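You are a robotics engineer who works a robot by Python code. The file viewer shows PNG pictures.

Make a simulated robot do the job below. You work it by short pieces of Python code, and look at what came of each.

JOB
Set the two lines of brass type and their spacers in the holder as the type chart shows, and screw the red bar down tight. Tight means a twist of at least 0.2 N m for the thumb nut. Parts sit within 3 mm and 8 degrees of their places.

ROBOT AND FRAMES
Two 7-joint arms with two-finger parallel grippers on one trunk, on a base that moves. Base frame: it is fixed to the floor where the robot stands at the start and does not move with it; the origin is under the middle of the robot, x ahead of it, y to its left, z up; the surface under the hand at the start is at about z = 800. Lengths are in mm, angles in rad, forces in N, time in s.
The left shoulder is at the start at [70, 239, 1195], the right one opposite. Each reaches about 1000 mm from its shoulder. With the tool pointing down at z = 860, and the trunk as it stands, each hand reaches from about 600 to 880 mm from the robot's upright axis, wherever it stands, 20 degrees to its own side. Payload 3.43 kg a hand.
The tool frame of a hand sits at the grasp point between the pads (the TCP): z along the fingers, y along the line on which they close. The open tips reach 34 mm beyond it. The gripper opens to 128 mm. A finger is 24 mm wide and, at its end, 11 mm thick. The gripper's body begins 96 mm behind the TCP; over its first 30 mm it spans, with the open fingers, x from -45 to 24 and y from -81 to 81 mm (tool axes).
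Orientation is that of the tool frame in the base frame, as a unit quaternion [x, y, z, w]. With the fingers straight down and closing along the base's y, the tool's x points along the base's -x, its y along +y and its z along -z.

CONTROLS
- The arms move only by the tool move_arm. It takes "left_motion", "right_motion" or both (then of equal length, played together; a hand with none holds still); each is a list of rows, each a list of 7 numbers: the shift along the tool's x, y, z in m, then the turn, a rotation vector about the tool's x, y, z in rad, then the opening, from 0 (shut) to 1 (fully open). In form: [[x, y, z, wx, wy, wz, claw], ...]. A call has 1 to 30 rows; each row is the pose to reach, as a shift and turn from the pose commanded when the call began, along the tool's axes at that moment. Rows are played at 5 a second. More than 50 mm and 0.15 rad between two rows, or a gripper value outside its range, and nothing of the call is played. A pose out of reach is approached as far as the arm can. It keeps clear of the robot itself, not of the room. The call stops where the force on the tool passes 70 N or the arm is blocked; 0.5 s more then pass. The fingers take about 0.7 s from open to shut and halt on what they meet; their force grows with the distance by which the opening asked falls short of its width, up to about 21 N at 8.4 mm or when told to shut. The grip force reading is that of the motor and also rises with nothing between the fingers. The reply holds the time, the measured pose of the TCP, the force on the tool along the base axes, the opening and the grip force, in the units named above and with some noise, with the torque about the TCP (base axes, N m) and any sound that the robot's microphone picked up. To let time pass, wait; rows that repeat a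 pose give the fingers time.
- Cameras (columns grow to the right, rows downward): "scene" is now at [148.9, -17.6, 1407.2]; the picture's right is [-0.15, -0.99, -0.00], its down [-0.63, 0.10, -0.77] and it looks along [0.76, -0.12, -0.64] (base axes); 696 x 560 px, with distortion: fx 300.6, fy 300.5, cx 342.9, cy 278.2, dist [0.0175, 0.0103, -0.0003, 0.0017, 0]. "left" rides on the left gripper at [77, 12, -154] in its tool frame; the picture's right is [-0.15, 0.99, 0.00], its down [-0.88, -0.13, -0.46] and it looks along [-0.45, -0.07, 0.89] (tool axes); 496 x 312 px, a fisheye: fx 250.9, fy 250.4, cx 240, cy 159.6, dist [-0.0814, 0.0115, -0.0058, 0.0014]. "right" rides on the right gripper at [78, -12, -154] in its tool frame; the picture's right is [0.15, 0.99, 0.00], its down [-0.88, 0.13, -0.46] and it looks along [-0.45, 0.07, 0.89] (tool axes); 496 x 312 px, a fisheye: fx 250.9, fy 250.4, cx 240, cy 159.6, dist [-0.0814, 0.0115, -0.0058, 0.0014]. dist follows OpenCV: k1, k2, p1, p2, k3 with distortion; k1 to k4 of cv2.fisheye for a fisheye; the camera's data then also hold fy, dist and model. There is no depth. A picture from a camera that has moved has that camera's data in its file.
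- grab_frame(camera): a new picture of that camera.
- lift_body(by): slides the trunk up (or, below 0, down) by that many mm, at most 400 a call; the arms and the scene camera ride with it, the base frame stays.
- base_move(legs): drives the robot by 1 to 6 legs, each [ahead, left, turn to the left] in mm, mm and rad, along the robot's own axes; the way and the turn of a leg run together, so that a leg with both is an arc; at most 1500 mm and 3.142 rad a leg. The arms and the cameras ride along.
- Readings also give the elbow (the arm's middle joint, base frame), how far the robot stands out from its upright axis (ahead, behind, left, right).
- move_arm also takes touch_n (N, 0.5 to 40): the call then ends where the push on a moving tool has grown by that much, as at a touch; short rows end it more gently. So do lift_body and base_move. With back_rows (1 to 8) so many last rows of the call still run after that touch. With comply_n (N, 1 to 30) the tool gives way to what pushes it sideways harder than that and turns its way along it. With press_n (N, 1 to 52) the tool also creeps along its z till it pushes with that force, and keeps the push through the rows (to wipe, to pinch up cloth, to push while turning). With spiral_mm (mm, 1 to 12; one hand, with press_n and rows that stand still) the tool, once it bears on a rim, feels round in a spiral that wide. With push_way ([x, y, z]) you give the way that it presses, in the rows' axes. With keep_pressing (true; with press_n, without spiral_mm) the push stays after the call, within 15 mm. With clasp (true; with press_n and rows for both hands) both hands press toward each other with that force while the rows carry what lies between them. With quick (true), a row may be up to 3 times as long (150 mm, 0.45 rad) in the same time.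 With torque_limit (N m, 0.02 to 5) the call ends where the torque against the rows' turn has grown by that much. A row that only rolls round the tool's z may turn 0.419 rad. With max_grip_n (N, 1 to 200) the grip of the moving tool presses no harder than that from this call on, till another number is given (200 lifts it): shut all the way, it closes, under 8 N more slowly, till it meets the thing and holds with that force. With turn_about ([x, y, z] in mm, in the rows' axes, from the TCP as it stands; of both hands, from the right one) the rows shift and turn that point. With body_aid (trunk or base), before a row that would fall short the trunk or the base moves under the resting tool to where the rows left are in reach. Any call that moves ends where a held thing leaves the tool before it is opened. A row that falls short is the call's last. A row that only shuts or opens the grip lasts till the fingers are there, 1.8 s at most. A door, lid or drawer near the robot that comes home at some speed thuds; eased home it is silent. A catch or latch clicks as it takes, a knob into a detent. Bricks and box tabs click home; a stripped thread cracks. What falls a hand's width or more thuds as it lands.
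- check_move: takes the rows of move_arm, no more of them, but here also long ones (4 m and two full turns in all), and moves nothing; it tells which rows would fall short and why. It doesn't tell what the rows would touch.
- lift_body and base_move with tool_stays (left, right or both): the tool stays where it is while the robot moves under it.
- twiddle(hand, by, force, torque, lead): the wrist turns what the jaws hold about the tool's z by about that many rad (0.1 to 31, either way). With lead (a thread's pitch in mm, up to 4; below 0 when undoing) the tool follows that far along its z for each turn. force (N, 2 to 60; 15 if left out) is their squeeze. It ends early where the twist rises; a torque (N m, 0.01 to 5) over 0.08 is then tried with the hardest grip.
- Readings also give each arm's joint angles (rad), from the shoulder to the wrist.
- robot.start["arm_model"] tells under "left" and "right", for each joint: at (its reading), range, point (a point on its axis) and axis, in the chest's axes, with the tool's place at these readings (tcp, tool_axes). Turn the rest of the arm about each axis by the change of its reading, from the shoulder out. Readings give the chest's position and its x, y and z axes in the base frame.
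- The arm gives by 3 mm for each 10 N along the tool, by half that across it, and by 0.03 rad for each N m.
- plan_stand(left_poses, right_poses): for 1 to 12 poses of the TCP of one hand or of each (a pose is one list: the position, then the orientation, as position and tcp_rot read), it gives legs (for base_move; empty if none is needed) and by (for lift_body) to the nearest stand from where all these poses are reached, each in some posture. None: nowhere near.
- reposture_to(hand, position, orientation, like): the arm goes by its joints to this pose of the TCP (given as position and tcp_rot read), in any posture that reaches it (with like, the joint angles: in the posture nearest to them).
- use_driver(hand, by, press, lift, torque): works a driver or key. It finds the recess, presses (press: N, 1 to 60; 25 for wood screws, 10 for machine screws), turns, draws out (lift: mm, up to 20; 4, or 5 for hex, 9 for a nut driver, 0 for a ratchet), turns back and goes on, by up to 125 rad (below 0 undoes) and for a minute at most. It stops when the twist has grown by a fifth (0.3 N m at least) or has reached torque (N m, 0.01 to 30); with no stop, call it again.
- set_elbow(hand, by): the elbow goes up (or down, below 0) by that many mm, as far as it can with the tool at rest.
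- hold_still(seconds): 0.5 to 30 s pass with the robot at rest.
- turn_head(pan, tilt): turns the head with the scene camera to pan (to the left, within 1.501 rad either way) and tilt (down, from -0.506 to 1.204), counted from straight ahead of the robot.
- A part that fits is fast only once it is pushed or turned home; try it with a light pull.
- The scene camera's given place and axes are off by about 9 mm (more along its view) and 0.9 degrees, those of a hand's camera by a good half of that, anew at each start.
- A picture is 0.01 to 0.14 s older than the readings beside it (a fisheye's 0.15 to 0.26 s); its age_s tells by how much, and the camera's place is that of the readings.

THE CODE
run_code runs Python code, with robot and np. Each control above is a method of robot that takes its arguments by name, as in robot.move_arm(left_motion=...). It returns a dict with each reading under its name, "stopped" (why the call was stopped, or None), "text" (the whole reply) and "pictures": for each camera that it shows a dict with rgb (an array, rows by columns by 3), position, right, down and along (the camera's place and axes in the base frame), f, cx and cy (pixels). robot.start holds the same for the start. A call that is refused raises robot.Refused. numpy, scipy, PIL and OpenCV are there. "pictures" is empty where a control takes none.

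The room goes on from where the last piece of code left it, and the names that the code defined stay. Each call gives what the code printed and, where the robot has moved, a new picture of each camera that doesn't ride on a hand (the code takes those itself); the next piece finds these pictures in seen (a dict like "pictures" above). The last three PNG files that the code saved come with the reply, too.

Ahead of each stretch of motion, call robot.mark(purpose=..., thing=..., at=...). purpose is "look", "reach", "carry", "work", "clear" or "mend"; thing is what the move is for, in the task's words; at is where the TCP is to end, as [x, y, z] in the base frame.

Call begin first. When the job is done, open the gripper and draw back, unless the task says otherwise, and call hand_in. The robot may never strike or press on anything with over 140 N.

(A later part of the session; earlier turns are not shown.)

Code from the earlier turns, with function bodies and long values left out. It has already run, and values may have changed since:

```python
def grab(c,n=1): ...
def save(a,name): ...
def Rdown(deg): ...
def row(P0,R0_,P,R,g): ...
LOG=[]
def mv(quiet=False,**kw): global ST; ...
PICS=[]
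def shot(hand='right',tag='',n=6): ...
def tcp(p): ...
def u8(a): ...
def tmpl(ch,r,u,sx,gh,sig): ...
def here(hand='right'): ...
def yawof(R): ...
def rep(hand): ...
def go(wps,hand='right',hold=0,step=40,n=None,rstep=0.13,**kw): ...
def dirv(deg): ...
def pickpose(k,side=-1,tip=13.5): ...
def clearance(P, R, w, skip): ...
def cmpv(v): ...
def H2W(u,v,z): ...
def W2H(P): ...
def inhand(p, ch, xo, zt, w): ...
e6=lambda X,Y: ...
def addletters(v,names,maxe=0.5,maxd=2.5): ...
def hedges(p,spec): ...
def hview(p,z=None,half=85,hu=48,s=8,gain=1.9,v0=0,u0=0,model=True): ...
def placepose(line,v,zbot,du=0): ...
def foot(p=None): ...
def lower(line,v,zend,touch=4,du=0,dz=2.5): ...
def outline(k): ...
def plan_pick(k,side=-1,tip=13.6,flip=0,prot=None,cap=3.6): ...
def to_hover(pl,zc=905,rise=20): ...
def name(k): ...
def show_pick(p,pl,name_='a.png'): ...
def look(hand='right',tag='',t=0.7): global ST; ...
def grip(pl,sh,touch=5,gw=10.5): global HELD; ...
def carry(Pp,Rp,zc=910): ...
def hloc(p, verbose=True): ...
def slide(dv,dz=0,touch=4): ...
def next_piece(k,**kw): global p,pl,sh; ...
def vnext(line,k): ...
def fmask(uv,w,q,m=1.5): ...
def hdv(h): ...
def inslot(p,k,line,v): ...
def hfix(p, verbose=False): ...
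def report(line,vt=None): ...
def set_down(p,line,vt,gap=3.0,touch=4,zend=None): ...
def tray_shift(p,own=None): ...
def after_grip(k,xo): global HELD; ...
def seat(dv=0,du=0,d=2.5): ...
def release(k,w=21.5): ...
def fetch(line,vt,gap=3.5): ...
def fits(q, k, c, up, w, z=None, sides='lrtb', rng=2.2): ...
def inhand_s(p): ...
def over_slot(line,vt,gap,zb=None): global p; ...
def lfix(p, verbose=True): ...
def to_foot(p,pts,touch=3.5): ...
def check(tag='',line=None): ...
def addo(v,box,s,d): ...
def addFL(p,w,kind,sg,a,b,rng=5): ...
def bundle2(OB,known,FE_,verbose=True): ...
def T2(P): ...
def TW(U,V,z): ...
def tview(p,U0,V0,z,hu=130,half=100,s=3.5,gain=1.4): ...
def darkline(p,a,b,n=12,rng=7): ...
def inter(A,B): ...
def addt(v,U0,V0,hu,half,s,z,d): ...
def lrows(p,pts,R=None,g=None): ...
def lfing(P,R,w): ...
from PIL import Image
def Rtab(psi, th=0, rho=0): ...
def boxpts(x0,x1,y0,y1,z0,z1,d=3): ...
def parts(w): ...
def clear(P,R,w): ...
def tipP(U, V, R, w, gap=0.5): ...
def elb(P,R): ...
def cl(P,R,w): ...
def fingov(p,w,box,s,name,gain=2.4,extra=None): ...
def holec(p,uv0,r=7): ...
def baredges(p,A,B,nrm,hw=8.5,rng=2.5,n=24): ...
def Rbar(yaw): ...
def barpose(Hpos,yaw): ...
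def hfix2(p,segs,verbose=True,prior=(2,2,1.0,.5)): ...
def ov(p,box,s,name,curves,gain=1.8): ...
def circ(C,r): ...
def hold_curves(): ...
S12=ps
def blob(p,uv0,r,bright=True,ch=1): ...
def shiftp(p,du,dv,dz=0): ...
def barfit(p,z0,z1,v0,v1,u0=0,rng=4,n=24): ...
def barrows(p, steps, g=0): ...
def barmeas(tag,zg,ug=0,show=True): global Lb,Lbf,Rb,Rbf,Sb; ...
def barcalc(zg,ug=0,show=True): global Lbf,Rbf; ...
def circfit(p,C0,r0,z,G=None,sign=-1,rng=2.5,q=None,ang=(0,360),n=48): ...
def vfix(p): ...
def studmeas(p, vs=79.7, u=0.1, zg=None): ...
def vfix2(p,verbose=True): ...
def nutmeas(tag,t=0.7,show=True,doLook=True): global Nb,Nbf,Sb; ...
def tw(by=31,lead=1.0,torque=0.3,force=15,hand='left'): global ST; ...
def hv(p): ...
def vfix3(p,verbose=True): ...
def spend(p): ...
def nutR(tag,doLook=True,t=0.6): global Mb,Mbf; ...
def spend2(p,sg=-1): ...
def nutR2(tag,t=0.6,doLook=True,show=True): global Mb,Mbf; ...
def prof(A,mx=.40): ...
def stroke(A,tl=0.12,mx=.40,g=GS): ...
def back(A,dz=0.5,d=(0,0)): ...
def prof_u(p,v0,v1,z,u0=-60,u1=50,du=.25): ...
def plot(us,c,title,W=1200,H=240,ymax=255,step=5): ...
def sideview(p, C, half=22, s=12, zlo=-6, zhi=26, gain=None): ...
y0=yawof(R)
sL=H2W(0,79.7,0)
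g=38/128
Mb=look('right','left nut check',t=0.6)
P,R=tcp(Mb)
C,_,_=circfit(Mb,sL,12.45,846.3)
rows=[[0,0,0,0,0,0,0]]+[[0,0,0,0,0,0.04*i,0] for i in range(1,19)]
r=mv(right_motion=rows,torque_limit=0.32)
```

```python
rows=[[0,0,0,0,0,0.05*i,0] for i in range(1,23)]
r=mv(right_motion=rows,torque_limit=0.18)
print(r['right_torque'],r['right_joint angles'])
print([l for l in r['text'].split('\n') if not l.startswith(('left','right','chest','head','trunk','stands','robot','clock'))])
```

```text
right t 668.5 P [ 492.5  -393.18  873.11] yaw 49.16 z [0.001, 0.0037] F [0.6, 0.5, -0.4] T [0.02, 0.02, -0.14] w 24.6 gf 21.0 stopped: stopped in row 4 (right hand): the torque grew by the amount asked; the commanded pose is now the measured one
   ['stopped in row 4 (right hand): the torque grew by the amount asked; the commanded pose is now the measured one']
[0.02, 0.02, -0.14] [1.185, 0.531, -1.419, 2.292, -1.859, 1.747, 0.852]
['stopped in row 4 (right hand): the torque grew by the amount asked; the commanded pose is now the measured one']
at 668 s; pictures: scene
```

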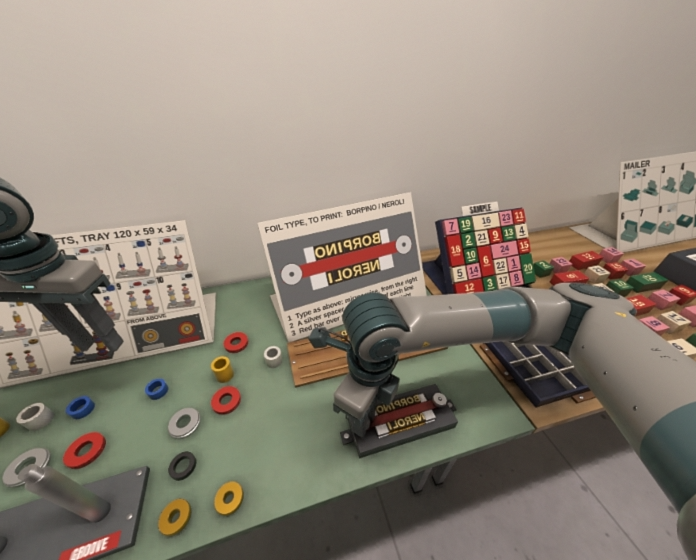

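```python
rows=[[0,0,0,0,0,0.05*i,0] for i in range(1,19)]
r=mv(right_motion=rows,torque_limit=0.43)
print(r['right_torque'],r['right_joint angles'])
print([l for l in r['text'].split('\n') if not l.startswith(('left','right','chest','head','trunk','stands','robot','clock'))])
```

```text
right t 673.7 P [ 491.57 -394.48  872.32] yaw -2.23 z [0.0043, 0.0046] F [0.0, 0.3, 0.2] T [0.05, -0.08, 0.02] w 24.8 gf 20.9 stopped: None
[0.05, -0.08, 0.02] [1.215, 0.534, -1.452, 2.292, -1.854, 1.716, 1.758]
[]
at 674 s; pictures: scene
```

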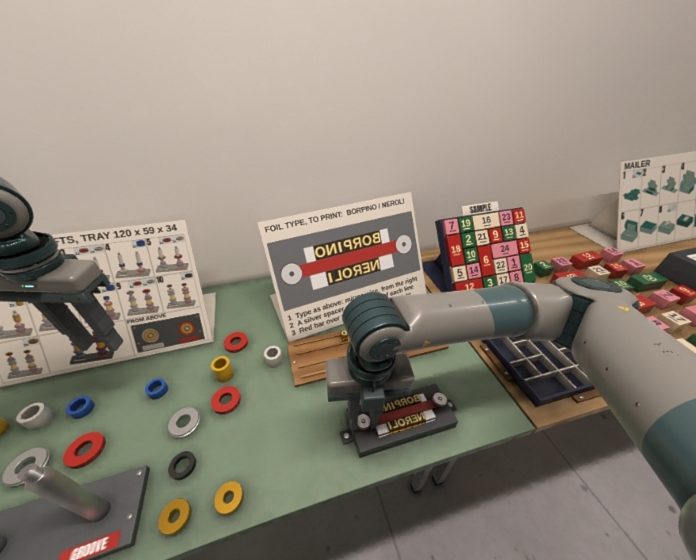

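```python
rows=[[0,0,0,0,0,0.012*i,0] for i in range(1,13)]
r=mv(right_motion=rows,turn_about=[-0.5,0,26.])
print(r['right_torque'],r['right_joint angles'])
Mb=shot('right','left nut held',n=8)
ov(Mb,(190,95,300,175),9,'a.png',hold_curves(),gain=1.8);
```

```text
right t 676.3 P [ 492.1  -394.68  872.93] yaw -9.81 z [-0.0028, 0.0068] F [-0.3, 2.6, 0.6] T [0.1, 0.0, 0.18] w 24.3 gf 20.8 stopped: None
[0.1, 0.0, 0.18] [1.201, 0.536, -1.433, 2.29, -1.85, 1.726, 1.88]
at 676 s; pictures: scene, a.png
```

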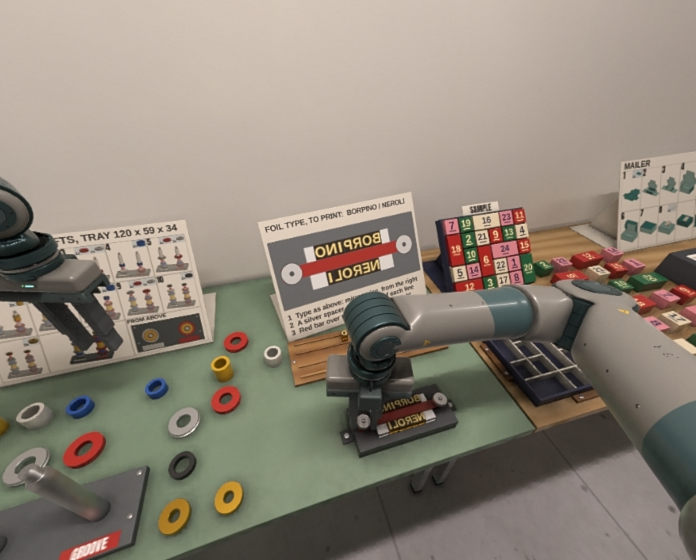

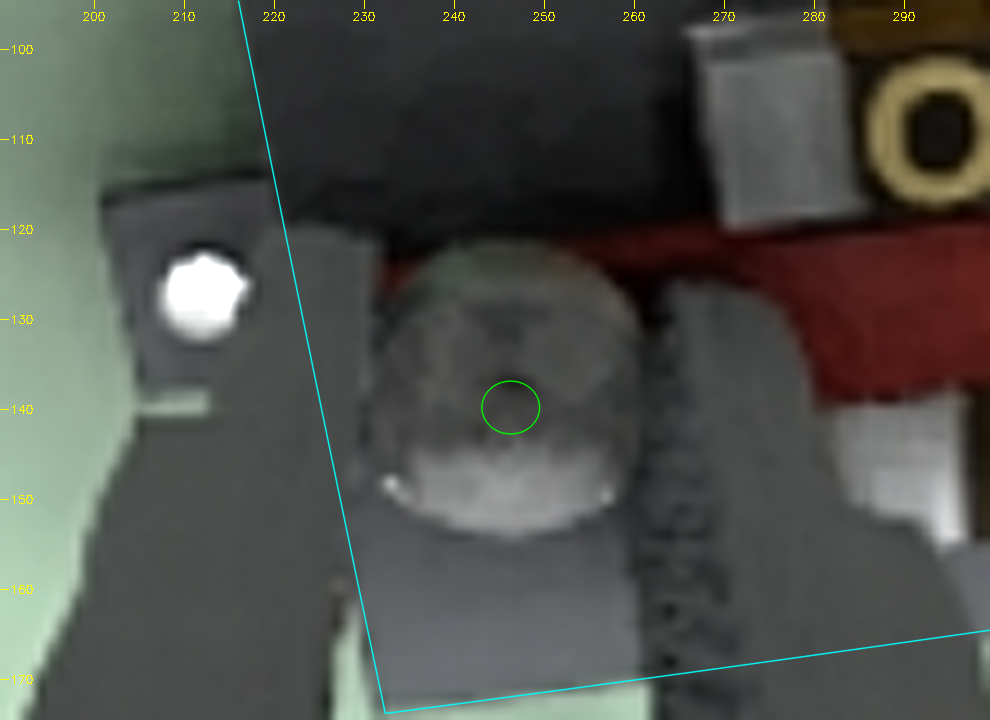

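```python
r=mv(right_motion=[[0,0,0,0,0,0,31/128],[0,0,0,0,0,-.14,31/128],[0,0,0,0,0,-.5,31/128],[0,0,0,0,0,-.9,31/128],[0,0,0,0,0,-1.1,31/128],[0,0,0,0,0,-1.1,0]])
print(r['right_torque'])
rows=[[0,0,0,0,0,0.06*i,0] for i in range(1,25)]
r=mv(right_motion=rows,torque_limit=0.25)
print(r['right_torque'],r['right_joint angles'])
```

```text
right t 678.5 P [ 492.13 -394.52  873.08] yaw 52.69 z [-0.0037, 0.0024] F [-0.7, 0.1, 0.5] T [0.02, 0.02, 0.07] w 24.3 gf 21.2 stopped: None
[0.02, 0.02, 0.07]
right t 686.1 P [ 490.98 -393.82  874.04] yaw -29.74 z [0.0028, 0.0051] F [0.5, 3.1, 1.9] T [0.07, -0.05, 0.13] w 24.5 gf 21.1 stopped: None
[0.07, -0.05, 0.13] [1.197, 0.534, -1.435, 2.292, -1.859, 1.731, 2.232]
at 686 s; pictures: scene
```

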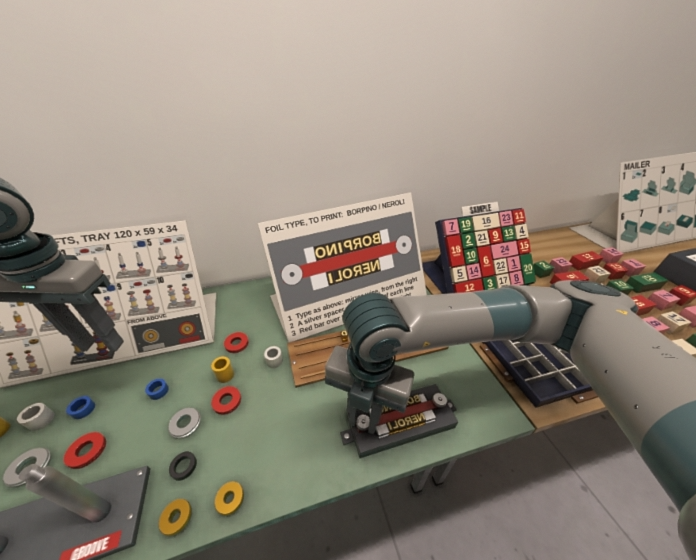

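```python
b=[]
for i in range(3):
    ST=robot.hold_still(seconds=0.5);b.append(ST['right_torque'][2])
print(b,ST['right_mean force'])
base=float(np.mean(b[1:]));lim=max(0.05,0.23-base)
rows=[[0,0,0,0,0,0.05*i,0] for i in range(1,10)]
r=mv(right_motion=rows,torque_limit=lim)
print('base',base,'limit',lim,r['right_torque'],r['right_joint angles'])
```

```text
[0.06, 0.07, 0.06] [0.68, 2.96, 1.64]
right t 689.4 P [ 492.69 -394.66  873.47] yaw -43.45 z [-0.0002, 0.0079] F [0.1, 0.4, 0.6] T [-0.01, 0.0, -0.13] w 24.4 gf 20.9 stopped: stopped in row 6 (right hand): the torque grew by the amount asked; the commanded pose is now the measured one
   ['stopped in row 6 (right hand): the torque grew by the amount asked; the commanded pose is now the measured one']
base 0.065 limit 0.165 [-0.01, 0.0, -0.13] [1.171, 0.531, -1.403, 2.29, -1.862, 1.754, 2.459]
at 689 s; pictures: scene
```

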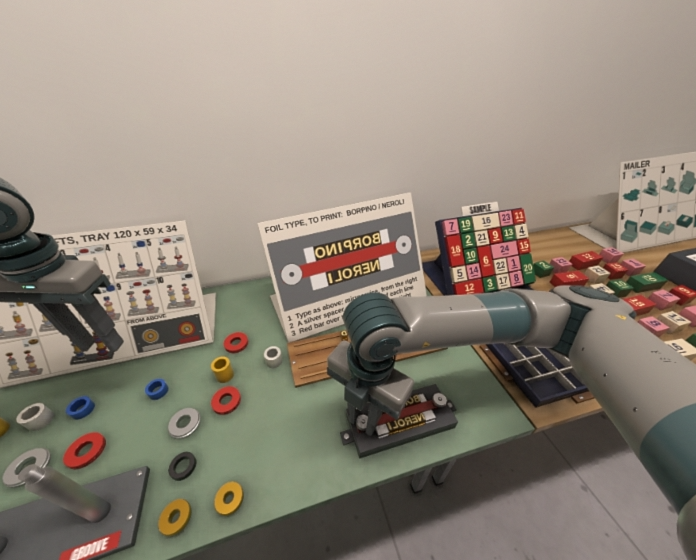

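```python
P,R=here('right')
robot.mark(purpose='clear',thing='thumb nut',at=[500.,-420.,985.])
r=mv(right_motion=[[0,0,0,0,0,0,38/128]])
P,R=here('right')
r=go([(P+[0,0,30],R,40/128),(np.array([497,-415,985.]),R,40/128)],hand='right',step=32)
F1=look('right','final',t=0.7);Sn=grab('scene',12);Sn['hand']='scene'
Image.fromarray(u8(F1['rgb']*1.3)).resize((992,624),Image.LANCZOS).save('l.png')
save(np.vstack([hview(F1,z=836.4,half=110,hu=48,s=5.5,gain=1.4,model=False),hview(Sn,z=836.4,half=110,hu=48,s=5.5,gain=1.3,model=False)]),'a.png')
print(set(k for l in LOG for k in l if 'sound' in k.lower()),[l['text'][-200:] for l in LOG if 'sound' in l['text'].lower() or 'heard' in l['text'].lower()][-5:])
```

```text
right t 690.0 P [ 490.94 -394.4   872.84] yaw -42.92 z [-0.0024, 0.0062] F [-0.3, -0.1, -0.9] T [-0.01, -0.03, 0.02] w 38.5 gf 0.1 stopped: None
right t 691.3 P [ 498.45 -415.91  986.01] yaw -42.75 z [-0.0008, 0.0101] F [0.1, -0.2, 0.8] T [0.01, -0.01, 0.02] w 39.5 gf 0.0 stopped: None
set() []
at 692 s; pictures: scene, l.png, a.png
```

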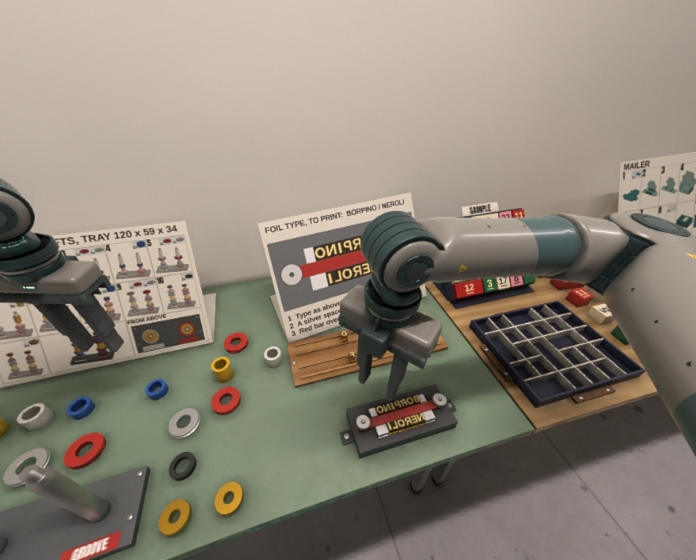

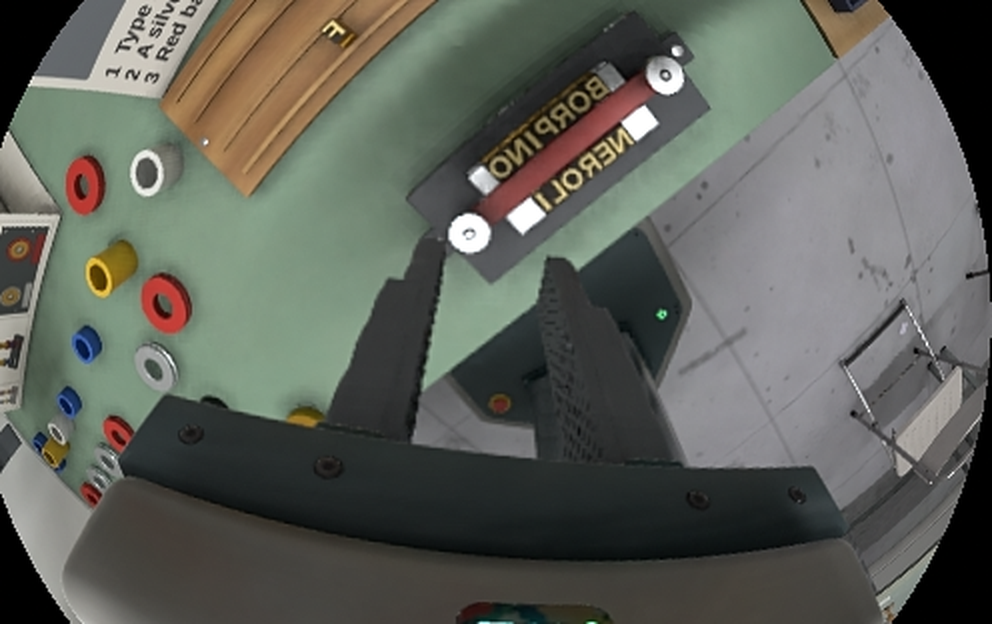

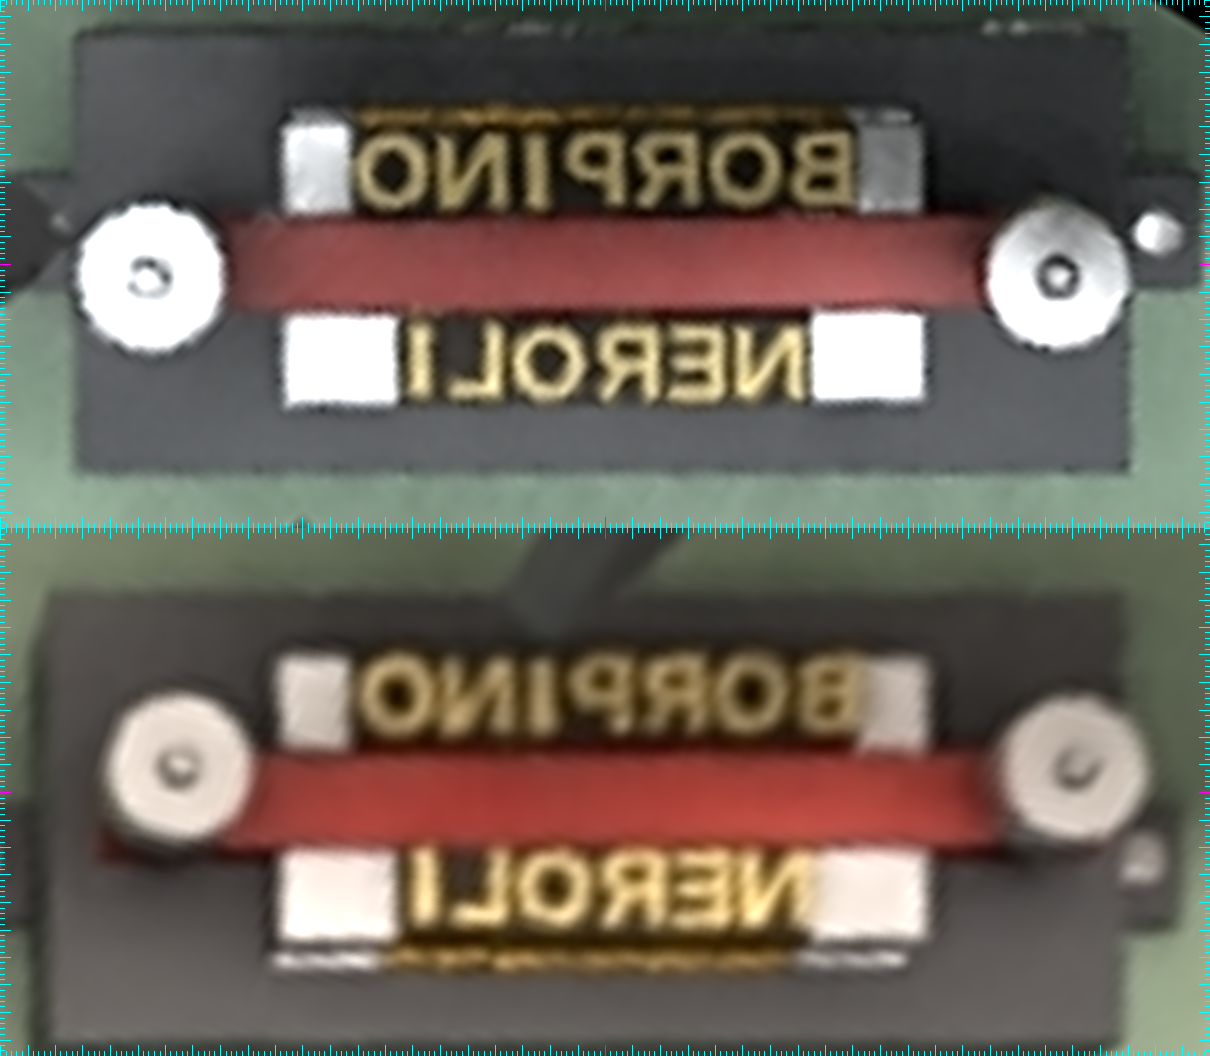

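```python
pl=shot('left','final left',n=5)
L0=[p for p in PICS if p['tag']=='left rest'][0]
a=tview(L0,560,40,812,hu=190,half=310,s=1.7,gain=1.3);b=tview(pl,560,40,812,hu=190,half=310,s=1.7,gain=1.3)
save(np.vstack([a,b]),'a.png')
a=tview(S12,620,-400,812,hu=200,half=480,s=1.2,gain=1.2);b=tview(Sn,620,-400,812,hu=200,half=480,s=1.2,gain=1.2)
save(np.vstack([a,b]),'b.png')
print(ST['left_grip_width'],ST['right_grip_width'],ST['left_position'],ST['right_position'])
```

```text
39.9 39.5 [639.1, 59.1, 996.9] [499.2, -413.7, 986.6]
at 692 s; pictures: a.png, b.png
```

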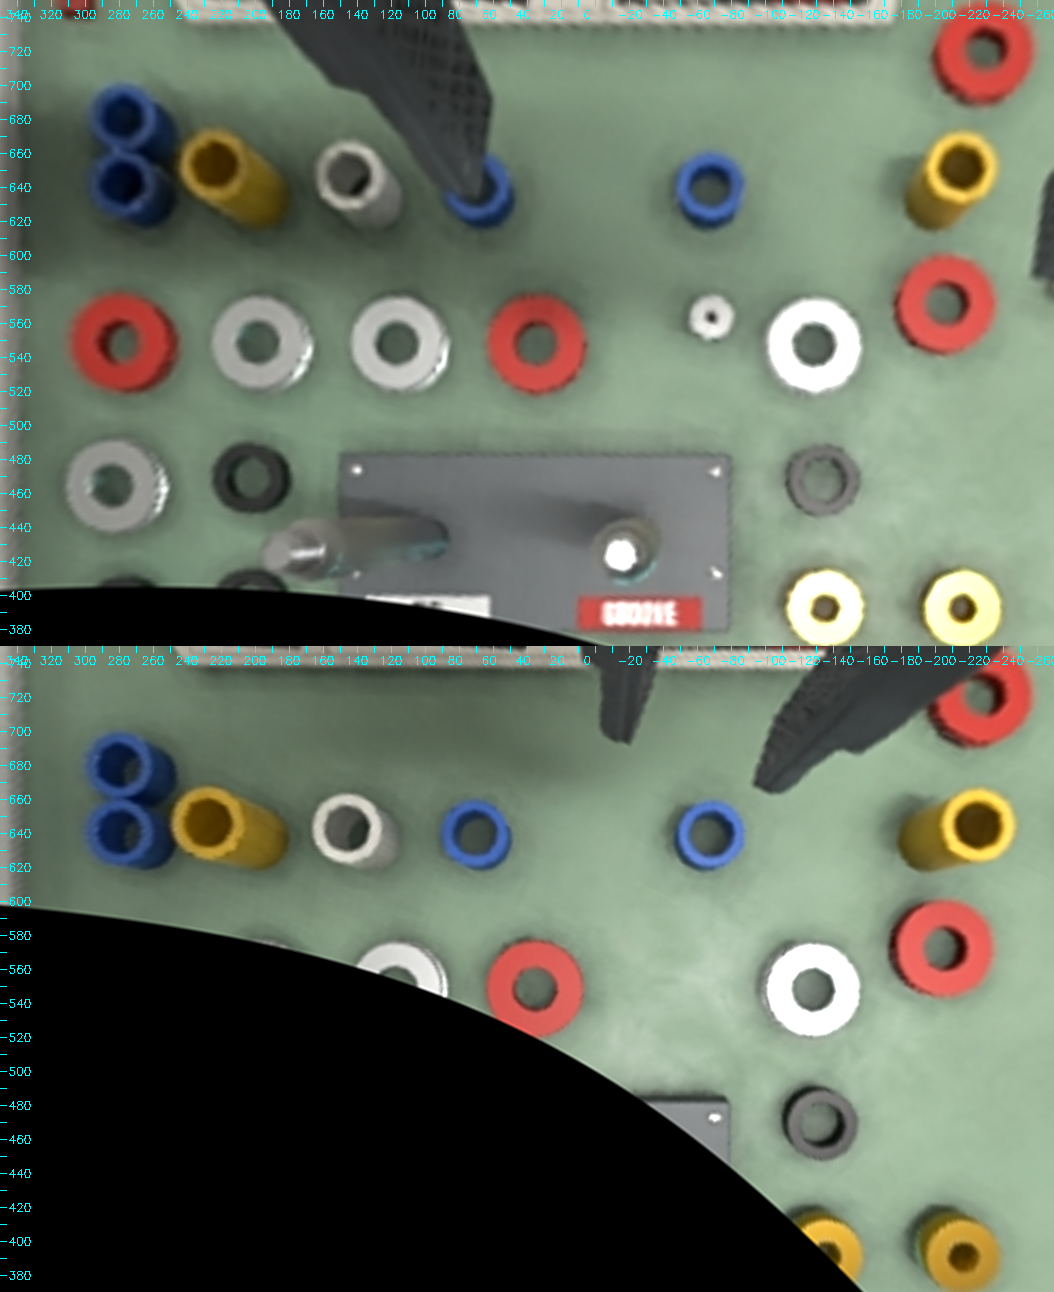

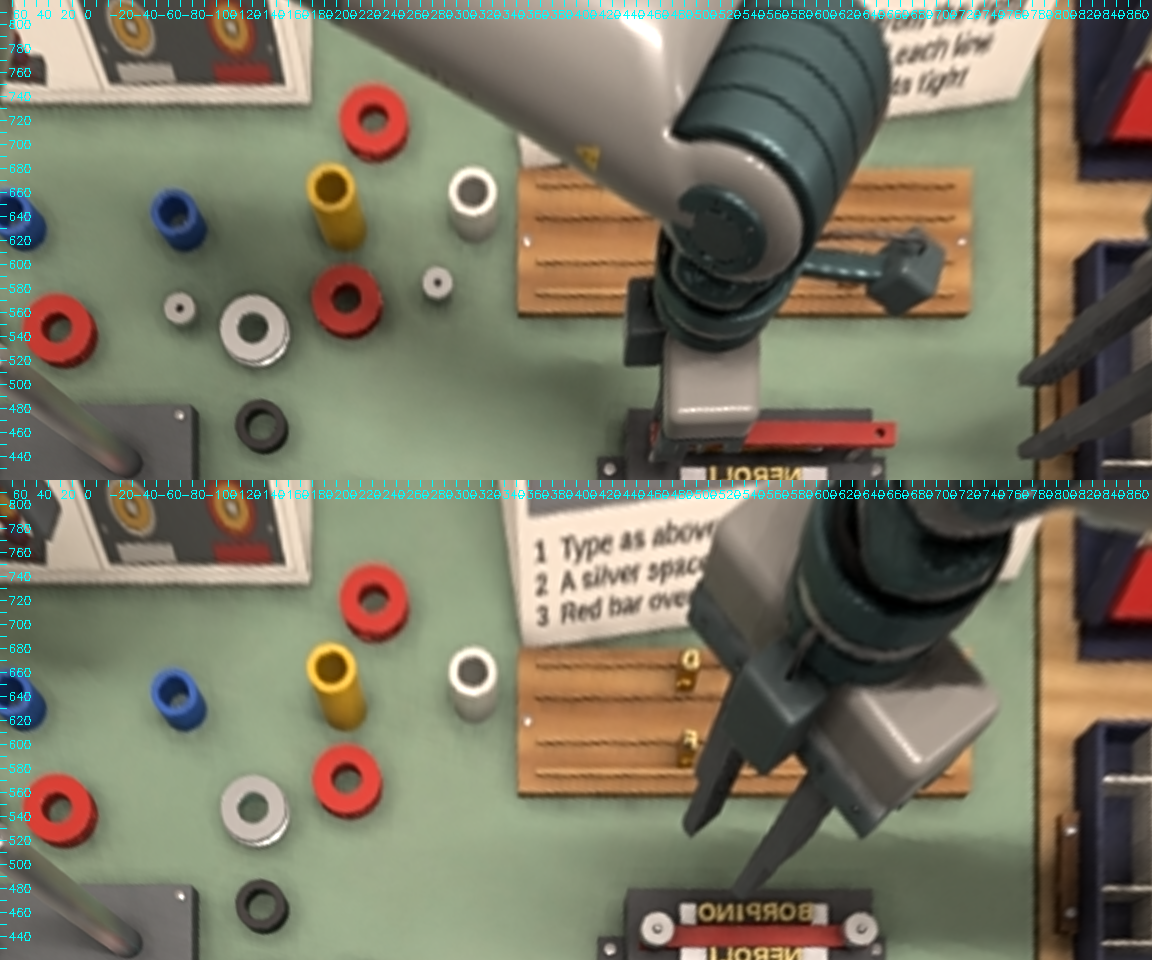

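Request:
hand_in()

```text
Handed in.
```

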